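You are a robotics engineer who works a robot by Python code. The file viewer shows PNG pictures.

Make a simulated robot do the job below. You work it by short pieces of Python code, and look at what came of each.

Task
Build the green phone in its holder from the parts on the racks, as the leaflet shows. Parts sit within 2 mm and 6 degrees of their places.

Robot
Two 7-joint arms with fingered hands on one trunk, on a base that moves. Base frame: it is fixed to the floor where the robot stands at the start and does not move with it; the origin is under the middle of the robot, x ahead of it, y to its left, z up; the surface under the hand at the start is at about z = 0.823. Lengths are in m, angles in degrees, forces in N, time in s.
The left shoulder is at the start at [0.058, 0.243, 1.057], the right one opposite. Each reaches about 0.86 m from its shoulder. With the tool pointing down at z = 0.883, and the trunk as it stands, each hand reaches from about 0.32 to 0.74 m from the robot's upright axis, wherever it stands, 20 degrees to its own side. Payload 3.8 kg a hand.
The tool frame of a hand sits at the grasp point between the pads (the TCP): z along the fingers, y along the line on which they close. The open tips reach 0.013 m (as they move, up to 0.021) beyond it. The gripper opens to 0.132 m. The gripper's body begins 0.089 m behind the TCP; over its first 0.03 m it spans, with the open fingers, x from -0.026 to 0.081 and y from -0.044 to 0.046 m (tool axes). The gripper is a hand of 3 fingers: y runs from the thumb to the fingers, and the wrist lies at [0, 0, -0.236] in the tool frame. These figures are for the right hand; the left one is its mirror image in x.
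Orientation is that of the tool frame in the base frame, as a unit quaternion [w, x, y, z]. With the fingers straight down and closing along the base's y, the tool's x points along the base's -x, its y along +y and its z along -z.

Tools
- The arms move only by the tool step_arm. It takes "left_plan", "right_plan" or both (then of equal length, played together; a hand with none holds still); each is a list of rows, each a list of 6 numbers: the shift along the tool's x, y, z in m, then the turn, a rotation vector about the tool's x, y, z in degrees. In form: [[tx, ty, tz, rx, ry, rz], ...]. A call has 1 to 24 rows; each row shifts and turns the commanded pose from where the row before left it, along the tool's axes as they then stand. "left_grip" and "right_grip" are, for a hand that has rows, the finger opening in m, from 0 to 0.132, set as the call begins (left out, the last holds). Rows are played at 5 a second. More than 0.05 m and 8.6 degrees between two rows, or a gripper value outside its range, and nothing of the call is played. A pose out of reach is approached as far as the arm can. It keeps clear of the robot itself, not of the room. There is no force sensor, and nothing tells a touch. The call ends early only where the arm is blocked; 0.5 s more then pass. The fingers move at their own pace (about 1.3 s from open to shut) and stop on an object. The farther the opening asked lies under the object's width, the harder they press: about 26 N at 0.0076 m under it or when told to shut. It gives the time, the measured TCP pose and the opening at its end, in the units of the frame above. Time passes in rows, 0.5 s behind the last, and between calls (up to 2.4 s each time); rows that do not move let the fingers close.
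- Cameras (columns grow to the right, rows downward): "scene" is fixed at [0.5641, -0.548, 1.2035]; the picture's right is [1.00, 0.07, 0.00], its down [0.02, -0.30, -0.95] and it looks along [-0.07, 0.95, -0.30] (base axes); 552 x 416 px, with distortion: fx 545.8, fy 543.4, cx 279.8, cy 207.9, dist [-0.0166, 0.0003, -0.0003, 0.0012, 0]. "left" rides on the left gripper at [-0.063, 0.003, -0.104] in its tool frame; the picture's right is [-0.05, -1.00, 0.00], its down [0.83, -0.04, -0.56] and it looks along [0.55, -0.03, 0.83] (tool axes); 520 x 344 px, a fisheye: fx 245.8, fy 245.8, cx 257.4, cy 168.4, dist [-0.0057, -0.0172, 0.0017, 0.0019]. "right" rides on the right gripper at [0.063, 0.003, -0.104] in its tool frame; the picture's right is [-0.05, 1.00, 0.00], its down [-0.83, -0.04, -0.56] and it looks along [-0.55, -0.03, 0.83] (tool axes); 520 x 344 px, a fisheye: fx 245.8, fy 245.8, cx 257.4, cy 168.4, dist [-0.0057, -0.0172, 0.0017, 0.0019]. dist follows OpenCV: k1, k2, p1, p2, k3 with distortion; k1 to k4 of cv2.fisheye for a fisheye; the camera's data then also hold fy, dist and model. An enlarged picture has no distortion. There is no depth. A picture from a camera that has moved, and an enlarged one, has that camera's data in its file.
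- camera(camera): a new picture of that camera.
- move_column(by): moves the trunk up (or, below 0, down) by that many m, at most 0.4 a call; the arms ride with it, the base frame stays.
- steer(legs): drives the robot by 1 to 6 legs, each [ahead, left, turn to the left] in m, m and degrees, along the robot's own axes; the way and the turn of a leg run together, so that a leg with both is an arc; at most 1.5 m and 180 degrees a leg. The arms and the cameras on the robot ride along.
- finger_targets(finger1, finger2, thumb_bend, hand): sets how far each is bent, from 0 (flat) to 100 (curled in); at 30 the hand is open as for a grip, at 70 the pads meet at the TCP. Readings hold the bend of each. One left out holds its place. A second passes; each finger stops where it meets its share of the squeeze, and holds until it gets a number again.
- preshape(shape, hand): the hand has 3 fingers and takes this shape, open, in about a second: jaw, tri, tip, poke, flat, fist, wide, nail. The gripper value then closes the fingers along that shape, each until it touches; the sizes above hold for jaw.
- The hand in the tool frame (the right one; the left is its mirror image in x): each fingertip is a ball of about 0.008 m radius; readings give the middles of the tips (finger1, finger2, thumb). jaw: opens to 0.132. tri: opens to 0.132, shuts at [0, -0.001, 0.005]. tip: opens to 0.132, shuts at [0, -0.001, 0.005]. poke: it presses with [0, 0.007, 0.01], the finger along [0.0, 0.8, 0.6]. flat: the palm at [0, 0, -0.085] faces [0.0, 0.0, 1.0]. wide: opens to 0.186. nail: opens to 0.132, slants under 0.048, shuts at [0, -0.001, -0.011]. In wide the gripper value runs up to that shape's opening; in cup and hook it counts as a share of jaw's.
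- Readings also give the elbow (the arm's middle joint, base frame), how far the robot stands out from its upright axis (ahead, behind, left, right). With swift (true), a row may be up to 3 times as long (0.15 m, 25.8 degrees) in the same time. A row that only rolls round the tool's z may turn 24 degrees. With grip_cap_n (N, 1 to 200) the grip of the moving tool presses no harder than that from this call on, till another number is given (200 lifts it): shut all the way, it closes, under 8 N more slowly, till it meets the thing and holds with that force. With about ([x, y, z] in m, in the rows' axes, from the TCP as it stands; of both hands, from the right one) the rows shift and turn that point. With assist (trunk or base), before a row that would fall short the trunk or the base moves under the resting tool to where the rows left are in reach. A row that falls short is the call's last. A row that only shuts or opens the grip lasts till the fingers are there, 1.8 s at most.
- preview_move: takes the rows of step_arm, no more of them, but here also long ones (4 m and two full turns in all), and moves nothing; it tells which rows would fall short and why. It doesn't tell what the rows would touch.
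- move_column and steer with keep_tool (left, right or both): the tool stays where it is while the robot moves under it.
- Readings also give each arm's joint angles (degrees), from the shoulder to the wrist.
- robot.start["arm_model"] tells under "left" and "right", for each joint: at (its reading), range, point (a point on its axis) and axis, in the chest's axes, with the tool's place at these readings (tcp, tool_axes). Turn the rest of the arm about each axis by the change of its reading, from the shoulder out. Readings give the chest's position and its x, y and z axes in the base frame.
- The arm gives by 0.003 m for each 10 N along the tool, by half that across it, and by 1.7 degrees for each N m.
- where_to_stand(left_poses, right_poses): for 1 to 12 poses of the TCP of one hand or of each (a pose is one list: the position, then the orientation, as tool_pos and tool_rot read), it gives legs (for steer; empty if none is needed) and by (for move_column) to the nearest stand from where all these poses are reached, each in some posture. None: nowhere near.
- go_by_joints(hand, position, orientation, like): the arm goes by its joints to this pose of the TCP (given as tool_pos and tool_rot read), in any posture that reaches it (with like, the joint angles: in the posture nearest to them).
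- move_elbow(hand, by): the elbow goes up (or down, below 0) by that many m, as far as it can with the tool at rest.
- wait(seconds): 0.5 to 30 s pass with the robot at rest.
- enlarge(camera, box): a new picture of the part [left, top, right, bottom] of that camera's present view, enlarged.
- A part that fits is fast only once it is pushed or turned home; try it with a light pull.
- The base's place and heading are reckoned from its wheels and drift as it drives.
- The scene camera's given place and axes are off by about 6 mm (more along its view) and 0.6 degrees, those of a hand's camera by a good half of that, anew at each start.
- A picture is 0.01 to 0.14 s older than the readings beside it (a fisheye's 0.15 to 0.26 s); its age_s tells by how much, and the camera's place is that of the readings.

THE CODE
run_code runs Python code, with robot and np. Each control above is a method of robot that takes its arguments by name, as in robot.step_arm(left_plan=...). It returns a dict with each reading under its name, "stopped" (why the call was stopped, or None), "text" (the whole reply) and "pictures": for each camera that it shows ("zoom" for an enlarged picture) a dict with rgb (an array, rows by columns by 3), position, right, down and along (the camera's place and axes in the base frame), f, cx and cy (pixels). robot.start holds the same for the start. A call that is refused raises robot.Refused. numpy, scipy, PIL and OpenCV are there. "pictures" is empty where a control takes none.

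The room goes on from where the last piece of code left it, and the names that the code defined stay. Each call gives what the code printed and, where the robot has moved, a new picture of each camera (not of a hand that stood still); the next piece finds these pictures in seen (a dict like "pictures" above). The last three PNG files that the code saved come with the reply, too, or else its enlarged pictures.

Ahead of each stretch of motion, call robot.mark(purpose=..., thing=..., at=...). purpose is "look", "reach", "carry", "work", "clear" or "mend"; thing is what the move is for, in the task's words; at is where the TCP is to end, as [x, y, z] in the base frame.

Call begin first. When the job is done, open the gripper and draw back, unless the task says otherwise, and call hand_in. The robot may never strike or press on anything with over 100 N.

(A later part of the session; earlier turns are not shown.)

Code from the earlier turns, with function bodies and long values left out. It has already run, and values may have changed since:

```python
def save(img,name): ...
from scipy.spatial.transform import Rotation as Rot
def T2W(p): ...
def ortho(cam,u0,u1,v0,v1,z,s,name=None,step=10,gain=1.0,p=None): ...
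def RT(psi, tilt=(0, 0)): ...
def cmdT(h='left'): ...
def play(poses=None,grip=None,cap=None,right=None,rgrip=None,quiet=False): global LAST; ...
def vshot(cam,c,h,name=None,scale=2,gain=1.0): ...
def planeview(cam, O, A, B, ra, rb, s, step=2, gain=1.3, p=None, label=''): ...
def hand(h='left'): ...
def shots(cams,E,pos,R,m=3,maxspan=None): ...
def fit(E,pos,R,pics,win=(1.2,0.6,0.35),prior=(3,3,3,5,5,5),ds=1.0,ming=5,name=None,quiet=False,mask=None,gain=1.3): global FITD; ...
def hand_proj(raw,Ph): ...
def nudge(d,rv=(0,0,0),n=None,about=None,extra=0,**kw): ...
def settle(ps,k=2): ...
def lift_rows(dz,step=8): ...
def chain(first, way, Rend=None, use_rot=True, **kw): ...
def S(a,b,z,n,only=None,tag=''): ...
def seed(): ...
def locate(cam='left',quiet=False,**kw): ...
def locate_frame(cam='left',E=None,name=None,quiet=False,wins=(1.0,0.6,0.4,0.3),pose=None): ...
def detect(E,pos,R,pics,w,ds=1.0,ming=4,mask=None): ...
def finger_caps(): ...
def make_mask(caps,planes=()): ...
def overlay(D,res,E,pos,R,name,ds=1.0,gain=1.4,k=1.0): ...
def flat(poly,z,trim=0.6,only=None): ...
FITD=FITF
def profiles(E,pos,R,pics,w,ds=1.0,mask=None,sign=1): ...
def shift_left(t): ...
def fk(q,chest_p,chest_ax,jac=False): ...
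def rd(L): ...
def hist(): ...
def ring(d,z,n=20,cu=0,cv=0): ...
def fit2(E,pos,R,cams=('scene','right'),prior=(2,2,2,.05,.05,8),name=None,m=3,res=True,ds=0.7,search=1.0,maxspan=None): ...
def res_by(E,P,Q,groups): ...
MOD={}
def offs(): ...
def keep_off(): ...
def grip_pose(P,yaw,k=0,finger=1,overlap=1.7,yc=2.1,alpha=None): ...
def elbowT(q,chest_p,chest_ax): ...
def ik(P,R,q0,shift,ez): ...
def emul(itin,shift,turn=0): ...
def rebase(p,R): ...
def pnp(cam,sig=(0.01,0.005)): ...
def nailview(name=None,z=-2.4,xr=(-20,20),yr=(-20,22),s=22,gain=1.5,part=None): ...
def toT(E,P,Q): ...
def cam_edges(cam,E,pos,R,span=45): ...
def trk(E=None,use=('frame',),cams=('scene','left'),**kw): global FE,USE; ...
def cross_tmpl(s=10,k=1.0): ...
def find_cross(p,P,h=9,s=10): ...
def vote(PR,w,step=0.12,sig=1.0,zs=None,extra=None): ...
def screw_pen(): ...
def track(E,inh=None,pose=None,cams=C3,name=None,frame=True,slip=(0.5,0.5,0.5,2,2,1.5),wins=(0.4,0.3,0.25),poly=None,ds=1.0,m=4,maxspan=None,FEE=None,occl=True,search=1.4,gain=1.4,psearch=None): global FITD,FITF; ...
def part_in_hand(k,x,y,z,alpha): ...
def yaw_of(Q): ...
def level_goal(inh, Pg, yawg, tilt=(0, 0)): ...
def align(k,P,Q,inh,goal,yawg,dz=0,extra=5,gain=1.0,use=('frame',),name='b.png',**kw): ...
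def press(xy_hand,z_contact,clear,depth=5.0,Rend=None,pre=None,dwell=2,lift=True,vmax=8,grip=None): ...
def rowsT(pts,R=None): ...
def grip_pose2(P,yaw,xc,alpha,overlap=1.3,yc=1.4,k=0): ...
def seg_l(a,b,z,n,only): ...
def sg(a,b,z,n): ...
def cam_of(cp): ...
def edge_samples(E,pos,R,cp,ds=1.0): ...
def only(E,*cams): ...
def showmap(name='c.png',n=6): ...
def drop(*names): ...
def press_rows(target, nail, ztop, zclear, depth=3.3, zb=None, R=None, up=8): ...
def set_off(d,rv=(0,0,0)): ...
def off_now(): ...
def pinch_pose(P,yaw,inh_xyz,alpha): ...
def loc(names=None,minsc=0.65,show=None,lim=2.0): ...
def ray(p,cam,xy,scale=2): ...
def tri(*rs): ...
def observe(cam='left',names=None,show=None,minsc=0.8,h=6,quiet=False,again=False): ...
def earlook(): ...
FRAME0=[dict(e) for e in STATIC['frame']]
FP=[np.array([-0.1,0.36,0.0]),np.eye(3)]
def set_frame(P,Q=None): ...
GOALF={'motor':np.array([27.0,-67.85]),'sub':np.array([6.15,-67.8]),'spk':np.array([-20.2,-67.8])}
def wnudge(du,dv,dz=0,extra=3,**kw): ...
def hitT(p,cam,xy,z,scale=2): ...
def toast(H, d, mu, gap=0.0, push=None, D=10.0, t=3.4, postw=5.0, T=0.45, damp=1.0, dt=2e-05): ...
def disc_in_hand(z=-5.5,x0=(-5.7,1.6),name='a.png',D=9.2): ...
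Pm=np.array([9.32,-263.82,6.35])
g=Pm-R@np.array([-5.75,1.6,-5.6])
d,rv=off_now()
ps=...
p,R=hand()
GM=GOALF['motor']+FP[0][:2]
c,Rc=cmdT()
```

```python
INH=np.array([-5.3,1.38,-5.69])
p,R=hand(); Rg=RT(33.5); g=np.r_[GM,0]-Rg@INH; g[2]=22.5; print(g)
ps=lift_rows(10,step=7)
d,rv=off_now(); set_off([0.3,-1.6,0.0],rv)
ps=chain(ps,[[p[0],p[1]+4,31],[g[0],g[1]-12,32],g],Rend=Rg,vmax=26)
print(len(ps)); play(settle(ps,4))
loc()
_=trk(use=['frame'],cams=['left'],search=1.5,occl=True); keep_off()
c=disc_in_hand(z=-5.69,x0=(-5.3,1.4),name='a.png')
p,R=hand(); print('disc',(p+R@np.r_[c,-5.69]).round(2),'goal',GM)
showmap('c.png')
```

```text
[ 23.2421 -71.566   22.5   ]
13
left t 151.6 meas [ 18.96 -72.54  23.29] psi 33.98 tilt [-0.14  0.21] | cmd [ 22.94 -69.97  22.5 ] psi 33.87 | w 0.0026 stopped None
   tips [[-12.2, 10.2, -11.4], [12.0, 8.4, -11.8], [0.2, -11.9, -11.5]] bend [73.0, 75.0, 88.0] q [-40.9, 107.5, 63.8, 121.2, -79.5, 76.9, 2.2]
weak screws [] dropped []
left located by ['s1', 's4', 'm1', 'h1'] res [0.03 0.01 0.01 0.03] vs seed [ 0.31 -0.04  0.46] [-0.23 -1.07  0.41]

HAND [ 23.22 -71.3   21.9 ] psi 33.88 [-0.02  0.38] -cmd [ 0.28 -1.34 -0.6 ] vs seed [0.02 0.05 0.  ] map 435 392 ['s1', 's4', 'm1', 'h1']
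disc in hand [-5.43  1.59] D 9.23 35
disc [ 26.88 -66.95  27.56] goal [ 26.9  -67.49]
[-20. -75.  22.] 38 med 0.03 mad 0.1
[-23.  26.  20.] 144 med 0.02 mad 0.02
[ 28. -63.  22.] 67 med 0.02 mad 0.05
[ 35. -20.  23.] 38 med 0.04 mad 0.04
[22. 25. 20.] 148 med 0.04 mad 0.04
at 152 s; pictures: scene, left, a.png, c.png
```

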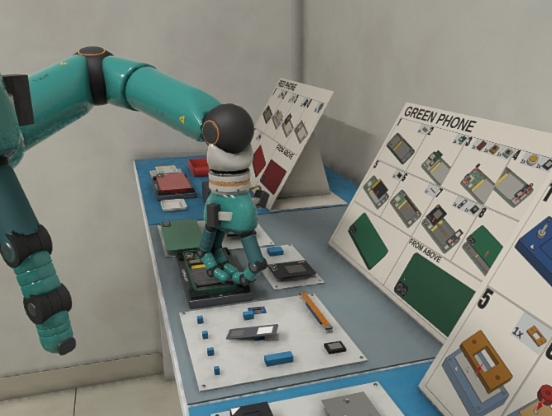

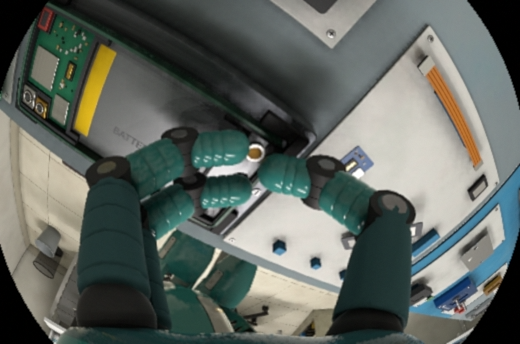

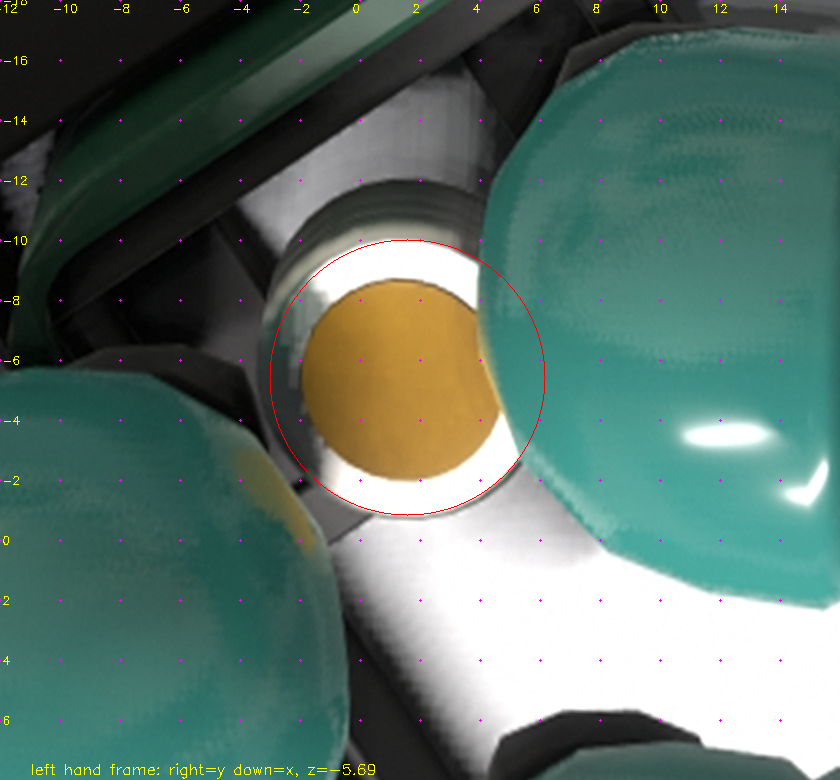

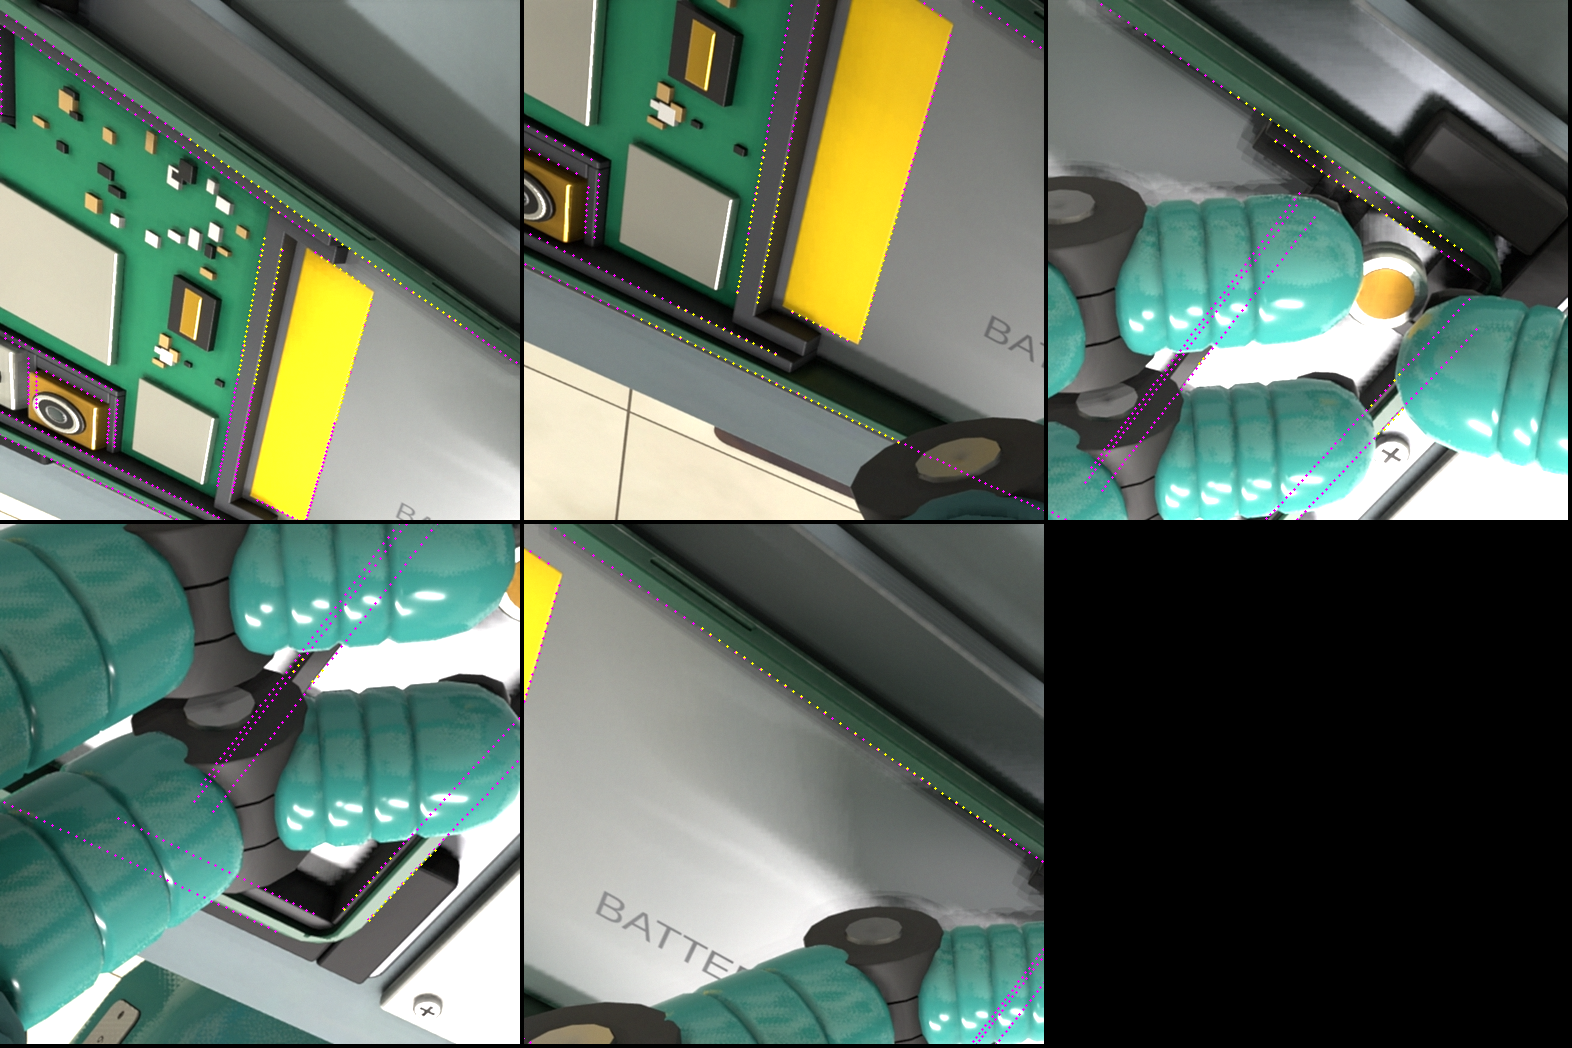

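```python
def motor_check(name='a.png'):
    global Pm
    loc(); 
    P,Q,inh,pics=trk(only(ring(6.6,0.0),'left'),inh=(INH,RT(0).T),use=['frame'],cams=['left'],slip=(0.4,0.4,0.02,.02,.02,.02),ds=0.4,occl=False,search=1.2,psearch=0.3,name=name); keep_off()
    Pm=P; print('off goal',(P[:2]-GM).round(2)); return P
nudge([0.05,-0.3,-1.1],n=1,extra=4,quiet=True)
motor_check()
vshot('scene',[27,-72,23],16,'b.png',gain=1.4);
```

```text
weak screws [] dropped []
left located by ['s1', 's4', 'm1', 'h1'] res [0.01 0.01 0.01 0.01] vs seed [ 0.04 -0.03 -0.03] [ 0.65 -0.57 -0.43]
  vote part [0.18 0.06 0.06] 0.54
PART [ 27.98 -67.62  26.6 ] yaw 33.86 tilt [-0.01  0.39] [('left', 20, 15)] slip [ 0.1   0.02  0.   -0.    0.    0.  ] in hand [-5.39  1.34 -5.69]
HAND [ 24.21 -71.74  20.94] psi 33.86 [-0.01  0.39] -cmd [ 1.22 -1.47 -0.46] vs seed [0.01 0.04 0.06] map 509 426 ['s1', 's4', 'm1', 'h1']
off goal [ 1.08 -0.13]
at 153 s; pictures: scene, a.png, b.png
```

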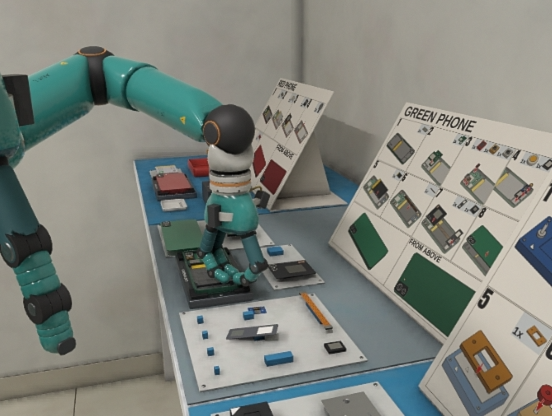

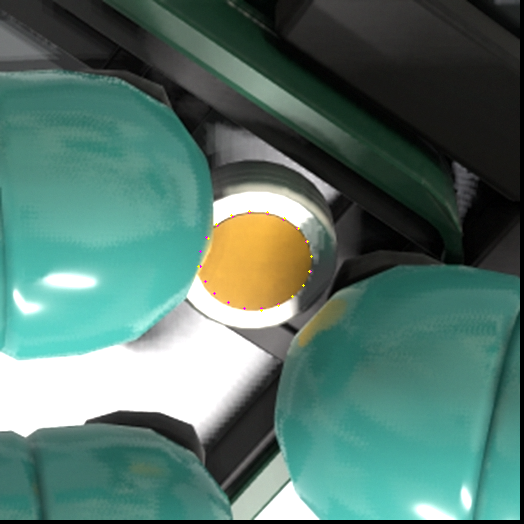

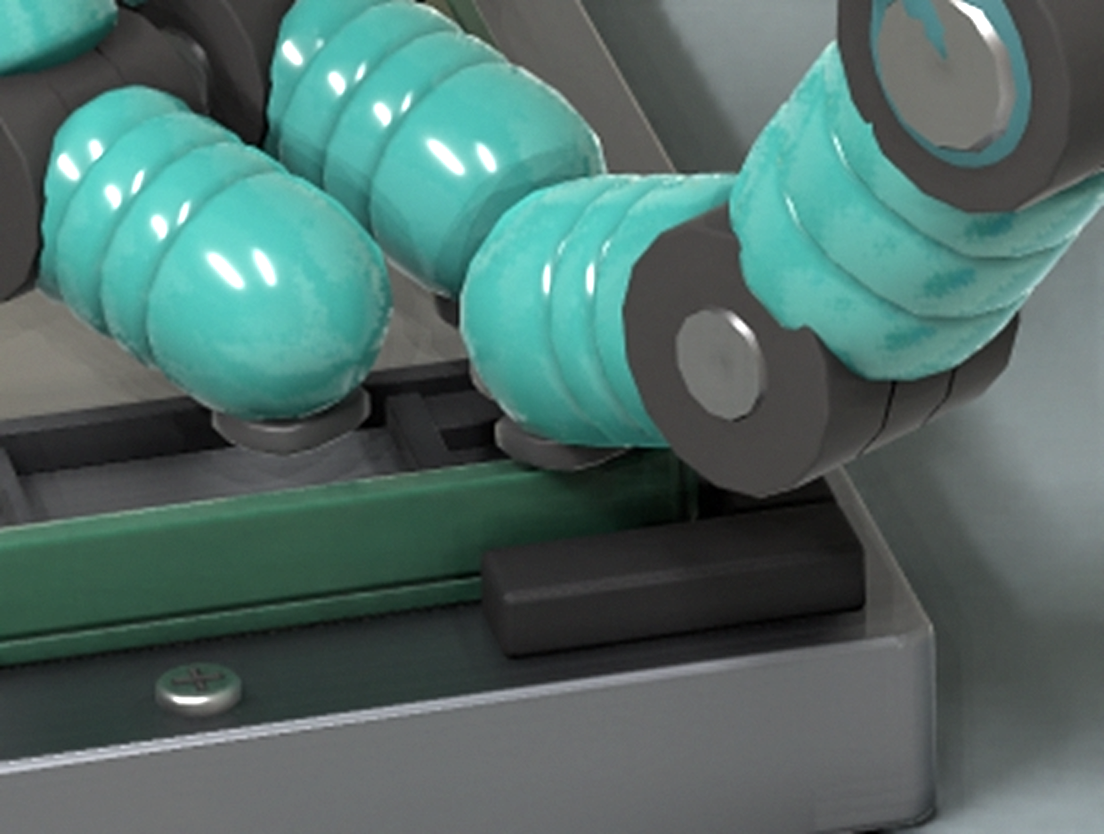

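```python
nudge([-0.95,0.1,0],n=1,extra=4,quiet=True)
motor_check();
```

```text
weak screws [] dropped []
left located by ['s1', 's4', 'm1', 'h1'] res [0.01 0.01 0.01 0.02] vs seed [ 0.03 -0.04  0.01] [-0.23 -0.15 -0.04]
  vote part [0.18 0.06 0.06] 0.53
PART [ 27.01 -67.32  26.63] yaw 33.87 tilt [-0.01  0.39] [('left', 20, 14)] slip [ 0.1   0.02  0.   -0.    0.    0.  ] in hand [-5.39  1.34 -5.69]
HAND [ 23.24 -71.43  20.96] psi 33.87 [-0.01  0.39] -cmd [ 1.2  -1.27 -0.44] vs seed [-0.01  0.03  0.04] map 541 441 ['s1', 's4', 'm1', 'h1']
off goal [0.11 0.17]
at 154 s; pictures: scene, a.png
```

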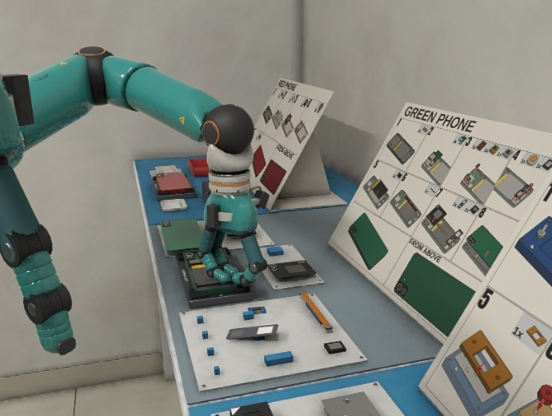

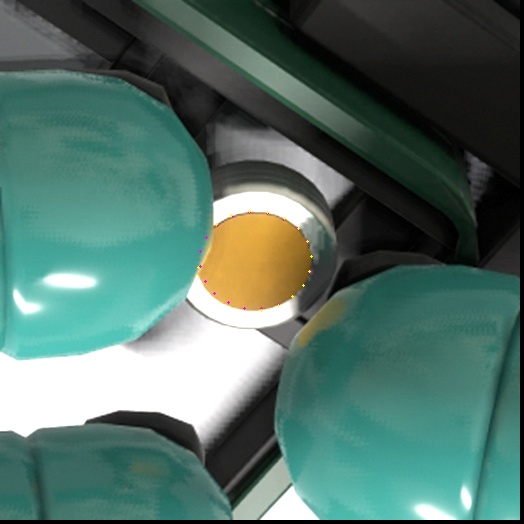

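```python
c,Rc=cmdT()
play([(c,Rc)]*2,grip=8,cap=200)
loc()
_=trk(use=['frame'],cams=['left'],search=1.0,occl=True); keep_off()
vshot('left',[27,-67.5,19],11,'a.png',gain=1.3);
vshot('scene',[27,-68,20],14,'b.png',gain=1.4);
```

```text
left t 154.8 meas [ 19.55 -73.51  21.99] psi 33.98 tilt [-0.14  0.21] | cmd [ 22.04 -70.17  21.4 ] psi 33.87 | w 0.0074 stopped None
   tips [[-12.4, 12.4, -10.5], [11.7, 12.2, -11.6], [0.2, -12.3, -12.5]] bend [72.0, 73.0, 58.0] q [-40.9, 107.6, 63.6, 121.2, -79.6, 76.7, 2.2]
weak screws [] dropped []
left located by ['s1', 's4', 'm1', 'h1'] res [0.01 0.01 0.01 0.01] vs seed [ 0.03 -0.03 -0.02] [-0.03 -0.07  0.08]

HAND [ 23.22 -71.46  20.94] psi 33.86 [-0.01  0.39] -cmd [ 1.18 -1.29 -0.46] vs seed [-0.    0.03  0.04] map 477 422 ['s1', 's4', 'm1', 'h1']
at 155 s; pictures: scene, left, a.png, b.png
```

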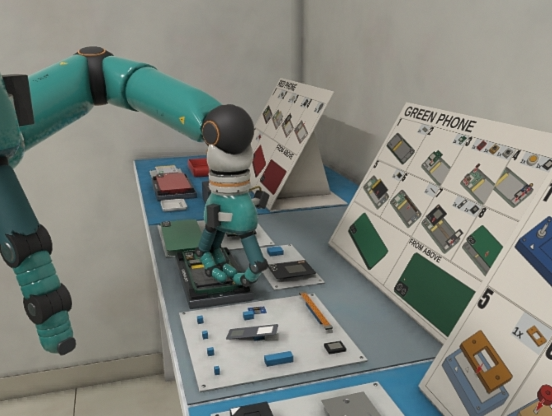

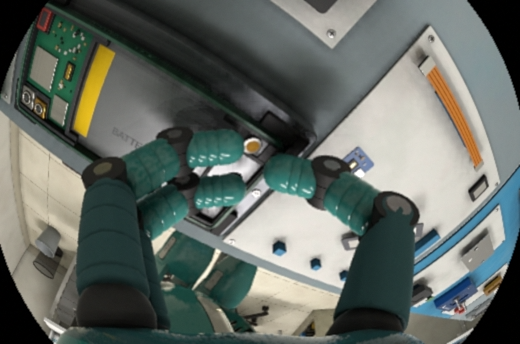

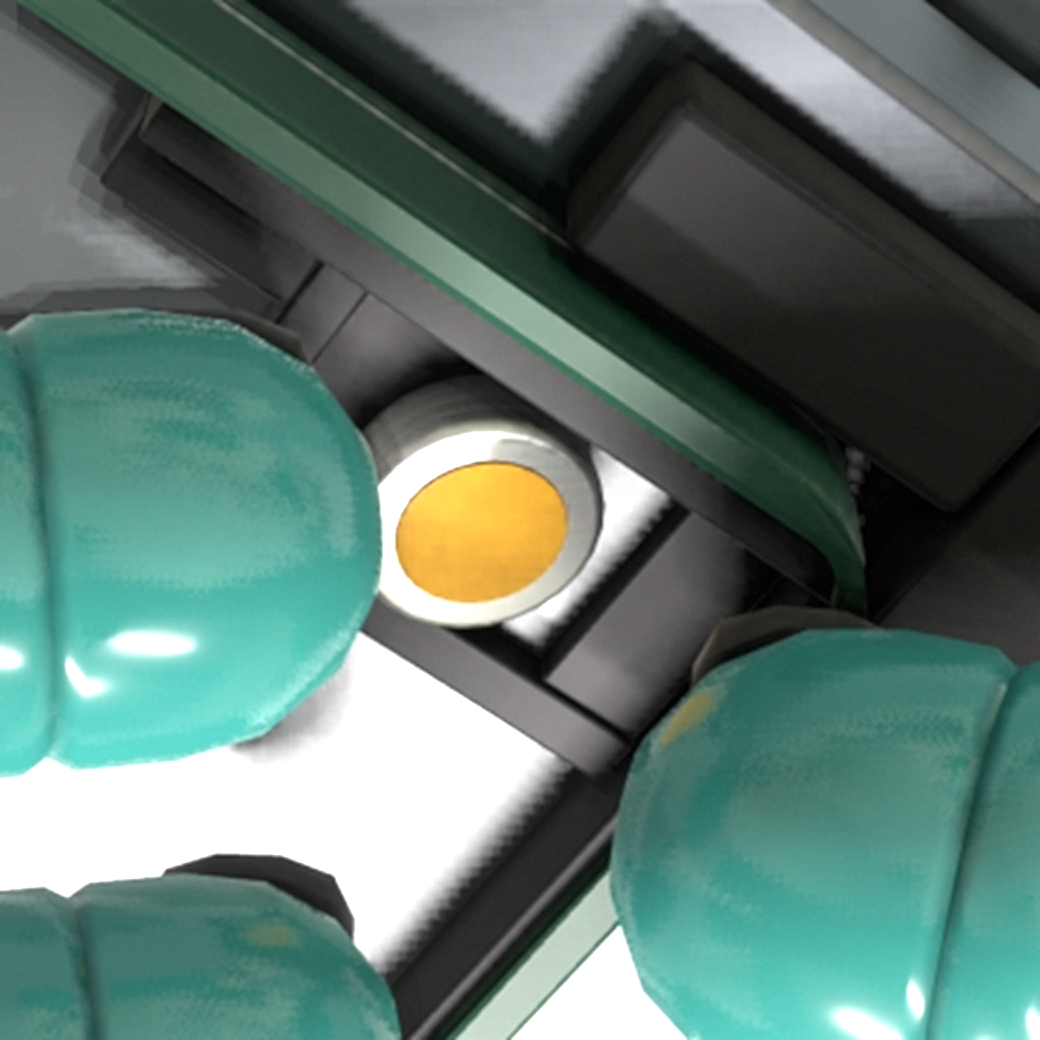

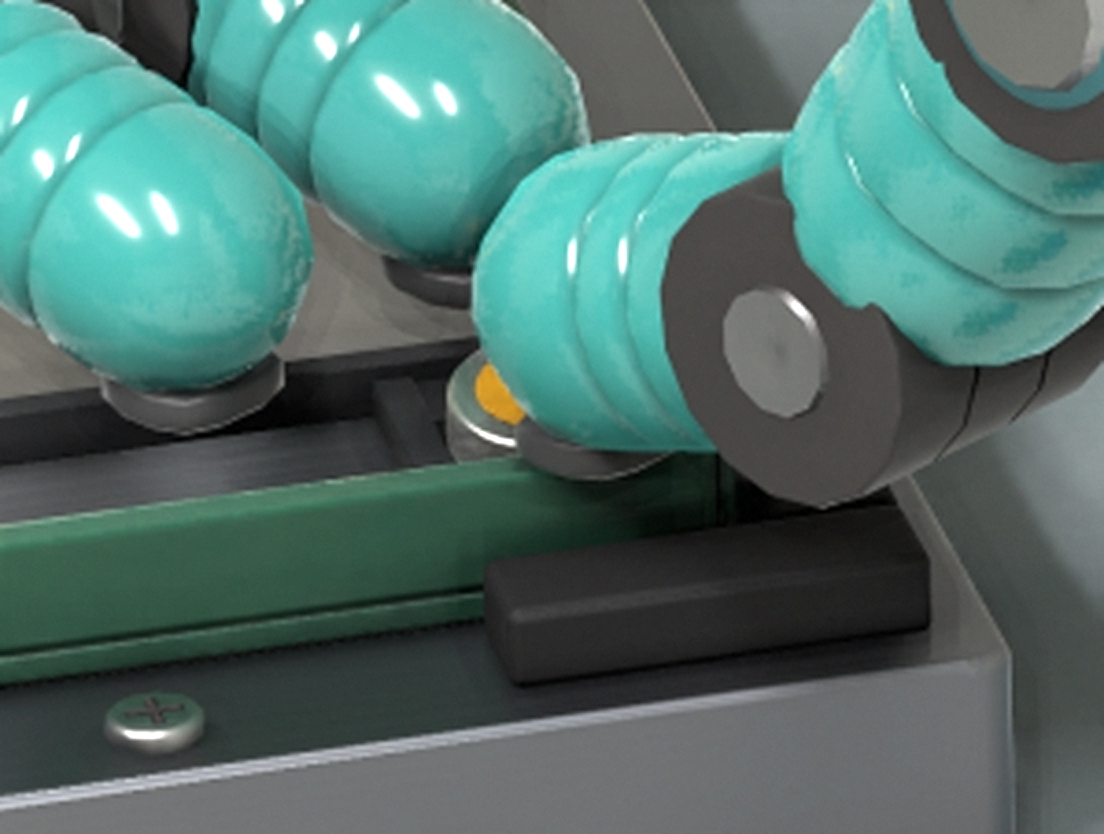

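```python
MOD['motd']=ring(6.65,0.12)+only(ring(9.2,0.0),'left')
def motfit(P0,Q0,cams=('scene','left'),name='a.png',prior=(2,2,1,15,15,.05),search=1.5):
    pics=shots(cams,MOD['motd'],np.array(P0,float),Q0,m=3); mk=make_mask(finger_caps())
    t,sc=vote(profiles(MOD['motd'],np.array(P0,float),Q0,pics,search,0.4),search); P=np.array(P0)+t
    P,Q=fit(MOD['motd'],P,Q0,pics,win=(0.6,0.4,0.3,0.25),prior=prior,ds=0.4,ming=3)
    overlay(*FITD,MOD['motd'],P,Q,name,0.4,gain=1.2); return P,Q
P,Q=motfit([27,-66.3,20.6],Rot.from_rotvec(np.radians([10,0,0])).as_matrix())
print('off goal',P[:2]-GM)
p,im=ortho('left',14,40,-82,-54,18.05,30,'b.png',step=2,gain=1.8)
```

```text
fit [ 26.72 -65.91  20.99] yaw 0.02 tilt [12.36  0.81] [('scene', 15, 8), ('left', 51, 48)]
off goal [-0.1833  1.5807]
at 155 s; pictures: a.png, b.png
```

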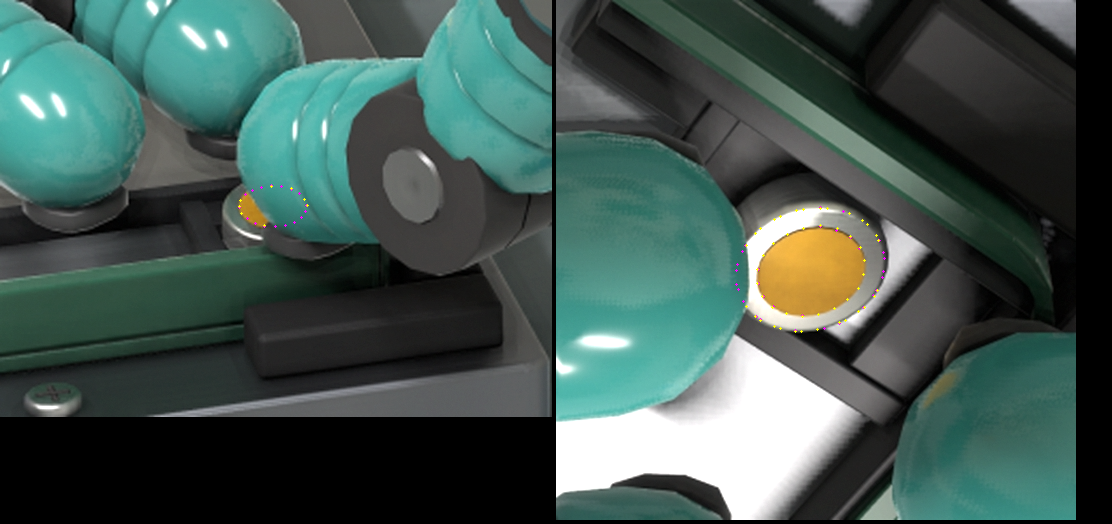

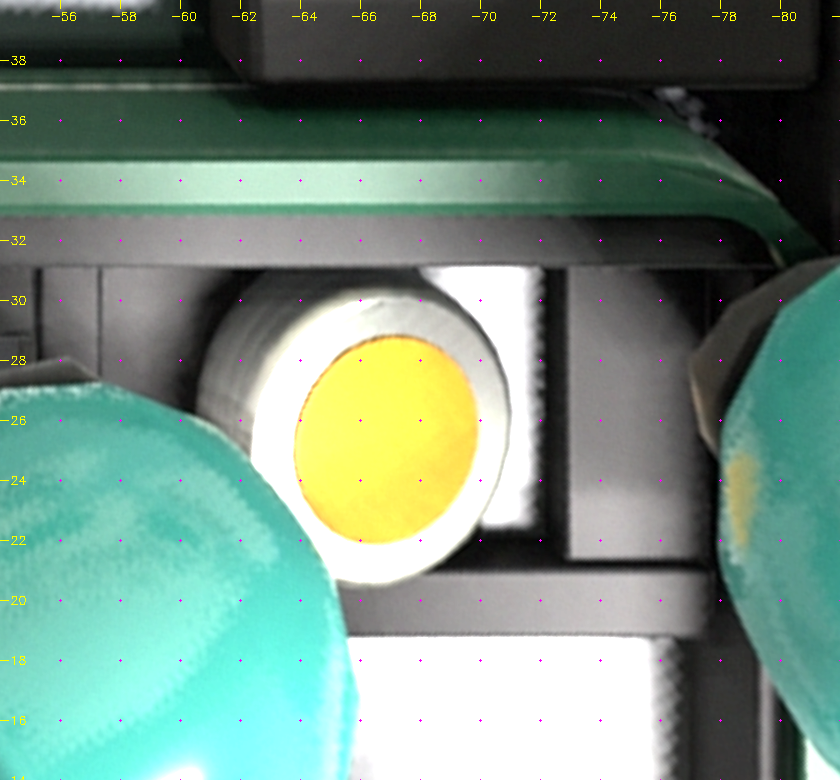

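```python
p,R=hand(); Rg=RT(0); g=np.array([13.9,-78.6,17.6])
robot.mark(purpose='mend',thing='round motor',at=T2W(g).tolist())
ps=lift_rows(3,step=6)
ps=chain(ps,[[p[0]-3,p[1]-2,25],[g[0],g[1],24],g+[0,0,3.5]],Rend=Rg,vmax=6,rnd=2)
print(len(ps)); play(settle(ps,3),grip=30,cap=200)
loc()
_=trk(use=['frame'],cams=['left'],search=1.2,occl=True); keep_off()
nailview('a.png',z=-3.3,xr=(-22,22),yr=(-24,30),s=18)
vshot('scene',[15,-72,23],26,'b.png',gain=1.4);
```

```text
6
left t 156.7 meas [  9.72 -80.6   22.19] psi -0.07 tilt [-0.4  -0.28] | cmd [ 12.72 -77.31  21.56] psi 0.01 | w 0.0289 stopped None
   tips [[-12.1, 22.3, -11.8], [12.4, 22.8, -11.2], [-0.1, -24.6, -12.4]] bend [66.0, 66.0, 49.0] q [-38.4, 107.2, 61.8, 124.0, -80.4, 76.6, -29.0]
weak screws [] dropped []
left located by ['s1', 'm4', 'h1'] res [0.03 0.01 0.05] vs seed [-0.21  0.04 -0.11] [0.55 1.51 0.72]

HAND [ 12.67 -78.99  21.2 ] psi -0.11 [-0.14 -0.36] -cmd [-0.06 -1.69 -0.36] vs seed [0.01 0.13 0.1 ] map 649 498 ['s1', 'm4', 'h1']
at 157 s; pictures: scene, left, a.png, b.png
```

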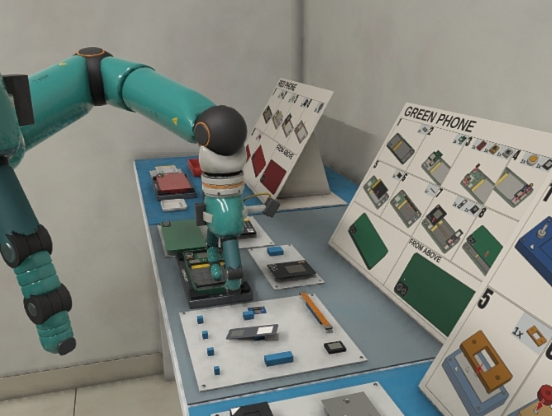

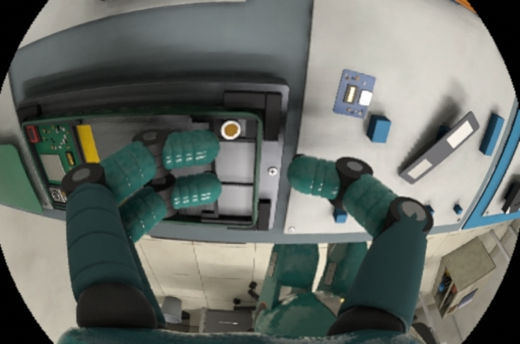

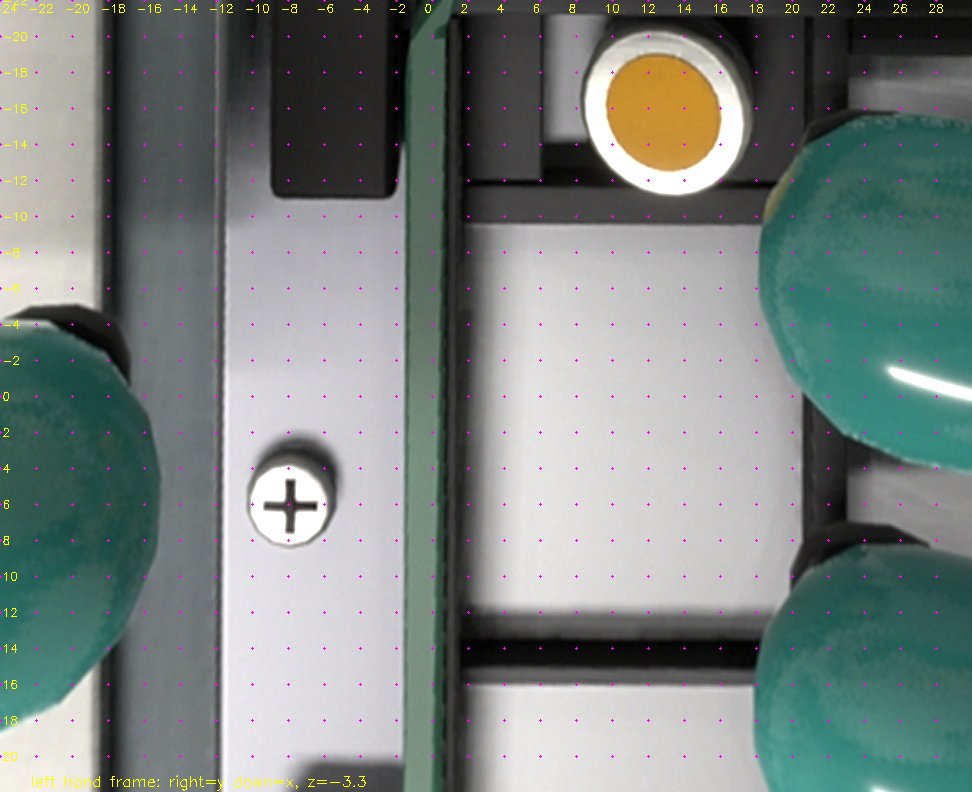

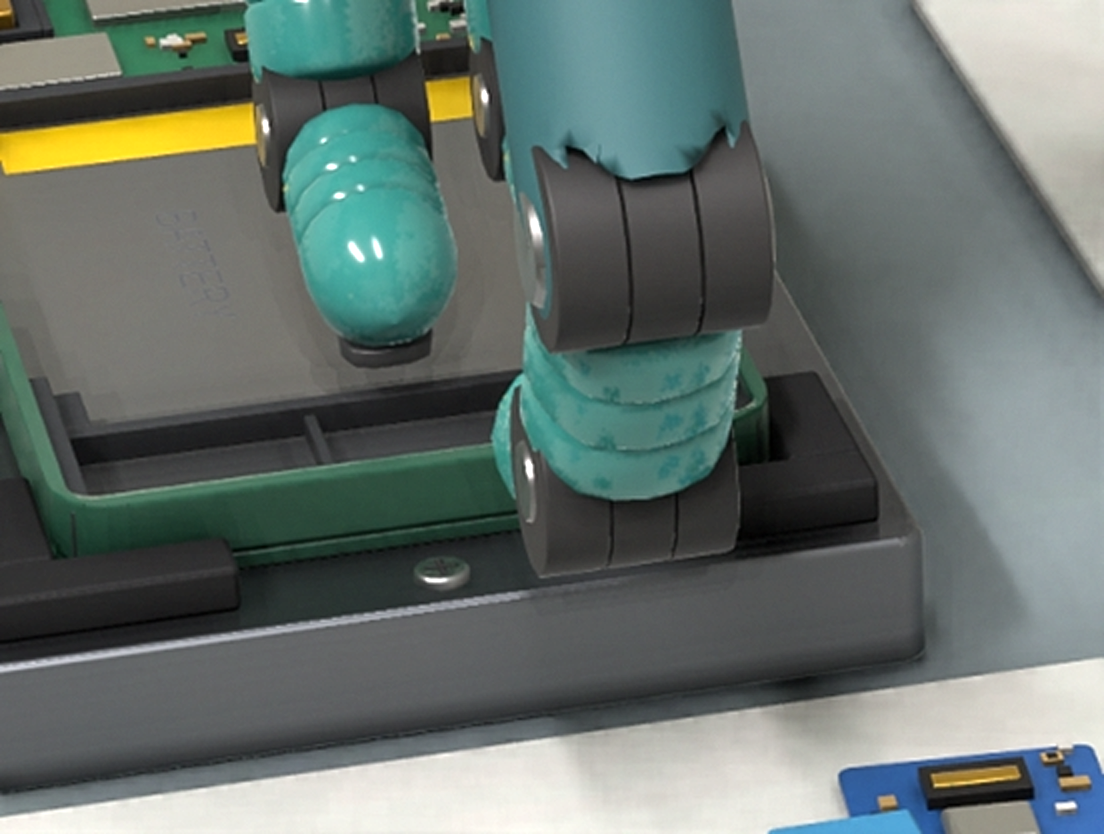

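```python
p0,R0=hand()
c=p0+R0@np.array([12.2,20,-3.5])
im=planeview('scene',[c[0],c[1],0],[1,0,0],[0,0,-1],(-9,9),(-32,-18),45,step=1,gain=1.6,label='plane v=%.1f'%c[1]); save(im,'a.png')
ortho('left',26,62,-148,-112,3.7,25,'b.png',step=2,gain=1.1)
ortho('scene',26,62,-148,-112,3.7,25,'c.png',step=2,gain=1.1);
```

```text
at 157 s; pictures: a.png, b.png, c.png
```

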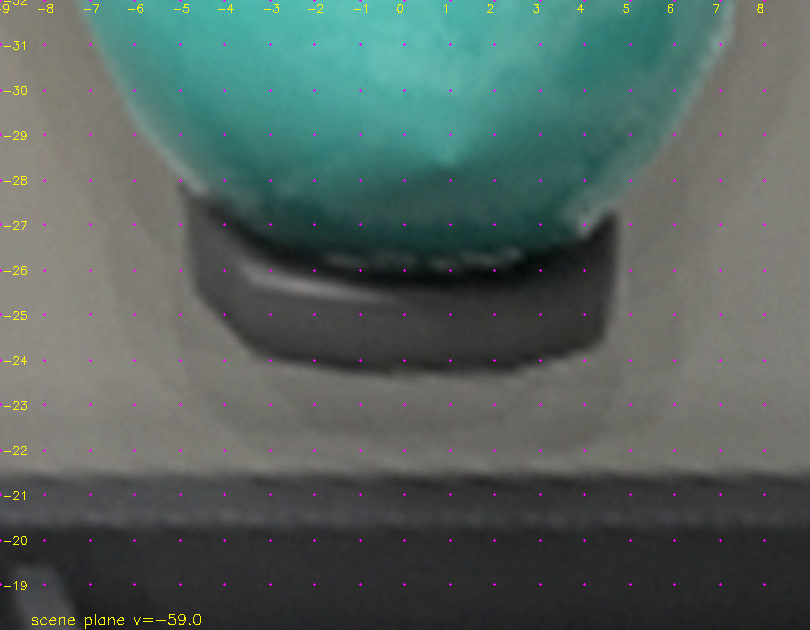

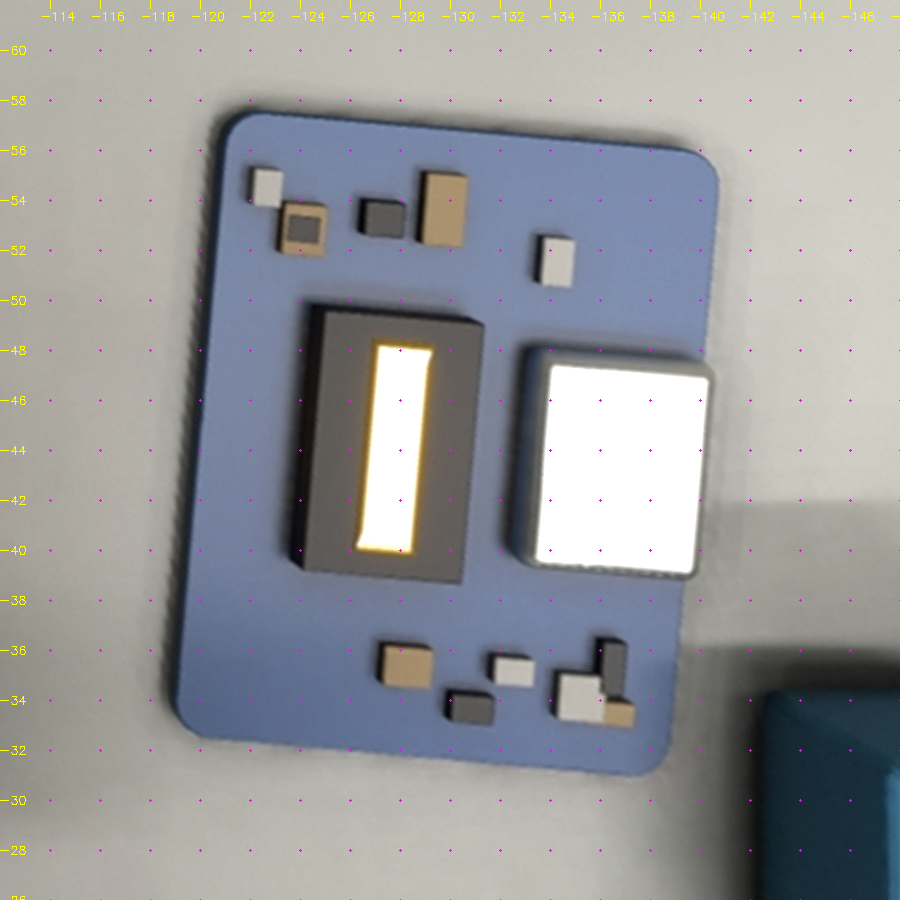

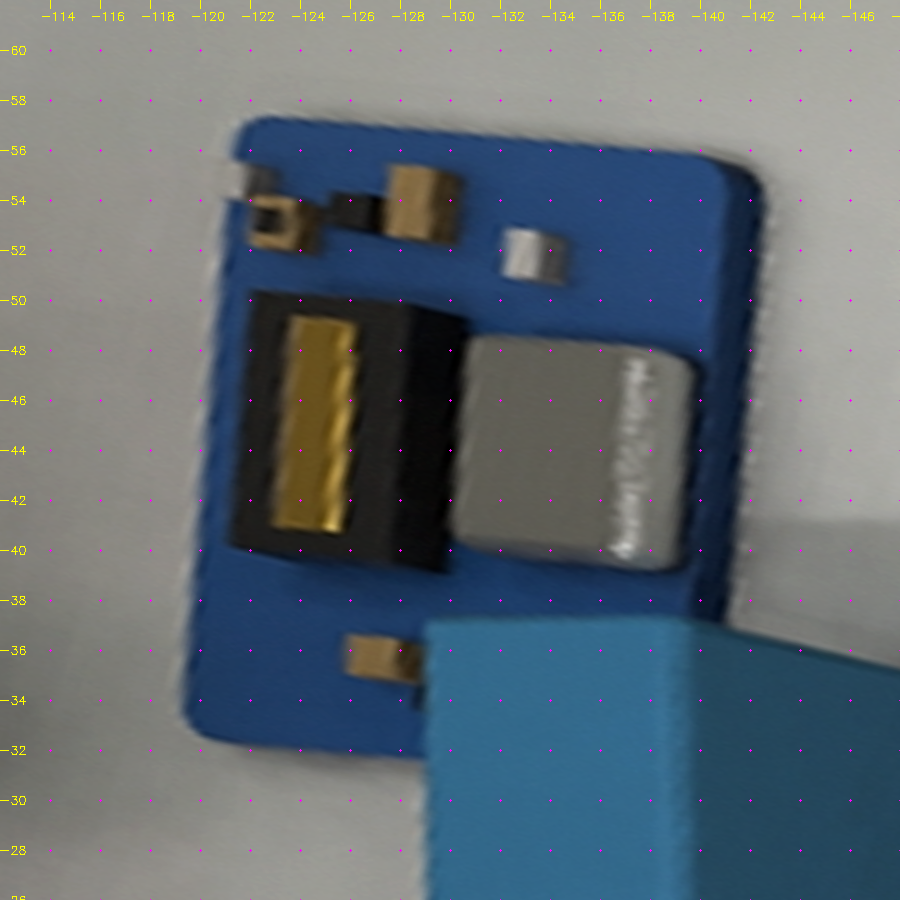

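```python
c,Rc=cmdT()
pts=[[0.4,0.2,-1.6],[0.6,0.2,-3.0],[0.6,0,-3.3],[0.6,-1.2,-3.3],[0.6,-2.3,-3.3],[0.6,-3.2,-3.3],[0.6,-3.9,-3.3]]
play(settle([(c+np.array(d),Rc) for d in pts],3))
loc()
_=trk(use=['frame'],cams=['left'],search=1.2,occl=True); keep_off()
vshot('left',[27,-67.5,19],11,'b.png',gain=1.3);
P,Q=motfit([26.9,-67.5,19.9],np.eye(3),cams=('left',),prior=(2,2,0.3,15,15,.05)); print('off goal',P[:2]-GM)
```

```text
left t 158.8 meas [ 11.75 -83.71  18.29] psi 0.04 tilt [-0.4  -0.28] | cmd [ 13.32 -81.21  18.26] psi 0.01 | w 0.0289 stopped None
   tips [[-12.1, 22.3, -11.8], [12.4, 22.8, -11.2], [-0.1, -24.6, -12.4]] bend [66.0, 66.0, 49.0] q [-38.6, 108.0, 61.2, 124.0, -80.6, 75.7, -28.4]
weak screws [('m4', [0.29, 0.25])] dropped []
left located by ['s1', 'h1', 'm4'] res [0.   0.01 0.  ] vs seed [ 0.02 -0.04  0.1 ] [-0.33 -0.23  0.26]

HAND [ 13.23 -82.62  17.47] psi -0.02 [-0.08 -0.3 ] -cmd [-0.1  -1.41 -0.79] vs seed [-0.03  0.02 -0.11] map 629 435 ['s1', 'h1', 'm4']
fit [ 26.85 -67.56  21.  ] yaw 0.39 tilt [11.37  3.93] [('left', 56, 48)]
off goal [-0.048  -0.0709]
at 159 s; pictures: scene, left, b.png, a.png
```

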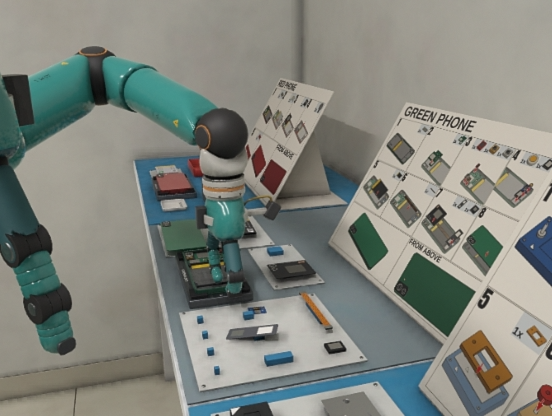

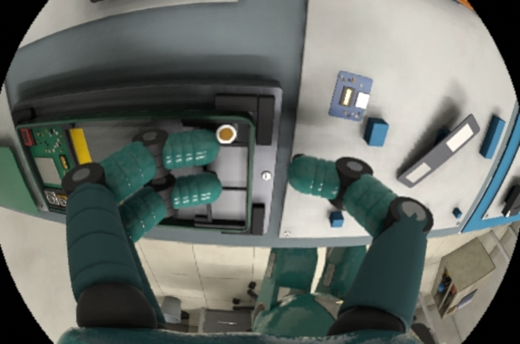

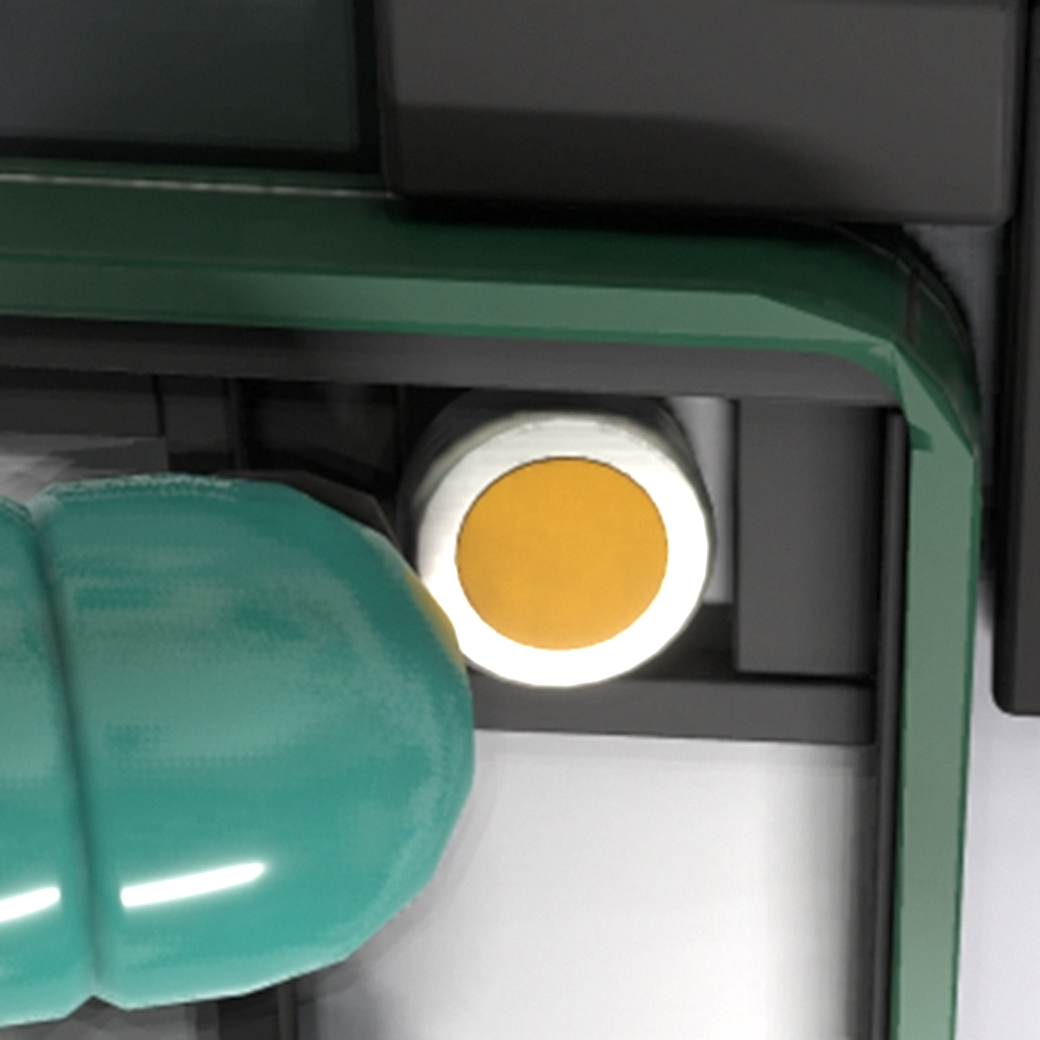

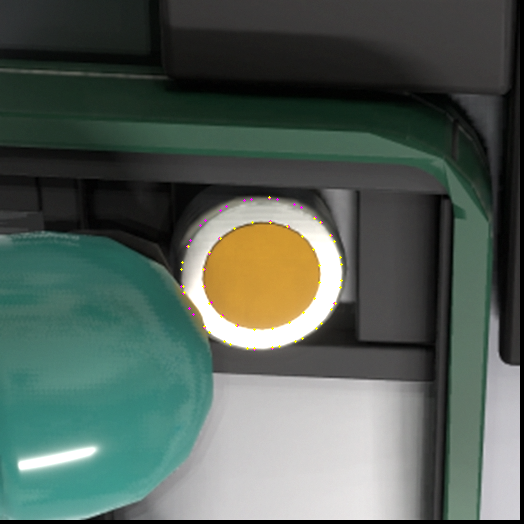

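```python
nudge([0,-0.6,0],n=1,extra=3,quiet=True)
loc()
_=trk(use=['frame'],cams=['left'],search=1.2,occl=True); keep_off()
vshot('left',[27,-67.5,19],11,'b.png',gain=1.3);
P,Q=motfit([26.9,-67.5,20.2],np.eye(3),cams=('left',),prior=(2,2,0.7,15,15,.05)); print('off goal',P[:2]-GM)
```

```text
weak screws [] dropped []
left located by ['s1', 'm4', 'h1'] res [0.01 0.   0.01] vs seed [ 0.02 -0.02  0.02] [-0.72 -0.05 -0.06]

HAND [ 13.23 -82.46  17.45] psi -0.00 [-0.09 -0.29] -cmd [-0.09 -0.65 -0.81] vs seed [-0.    0.07 -0.06] map 667 452 ['s1', 'm4', 'h1']
fit [ 26.96 -67.54  21.22] yaw 0.37 tilt [11.88  3.58] [('left', 57, 48)]
off goal [ 0.0587 -0.0544]
at 160 s; pictures: scene, b.png, a.png
```

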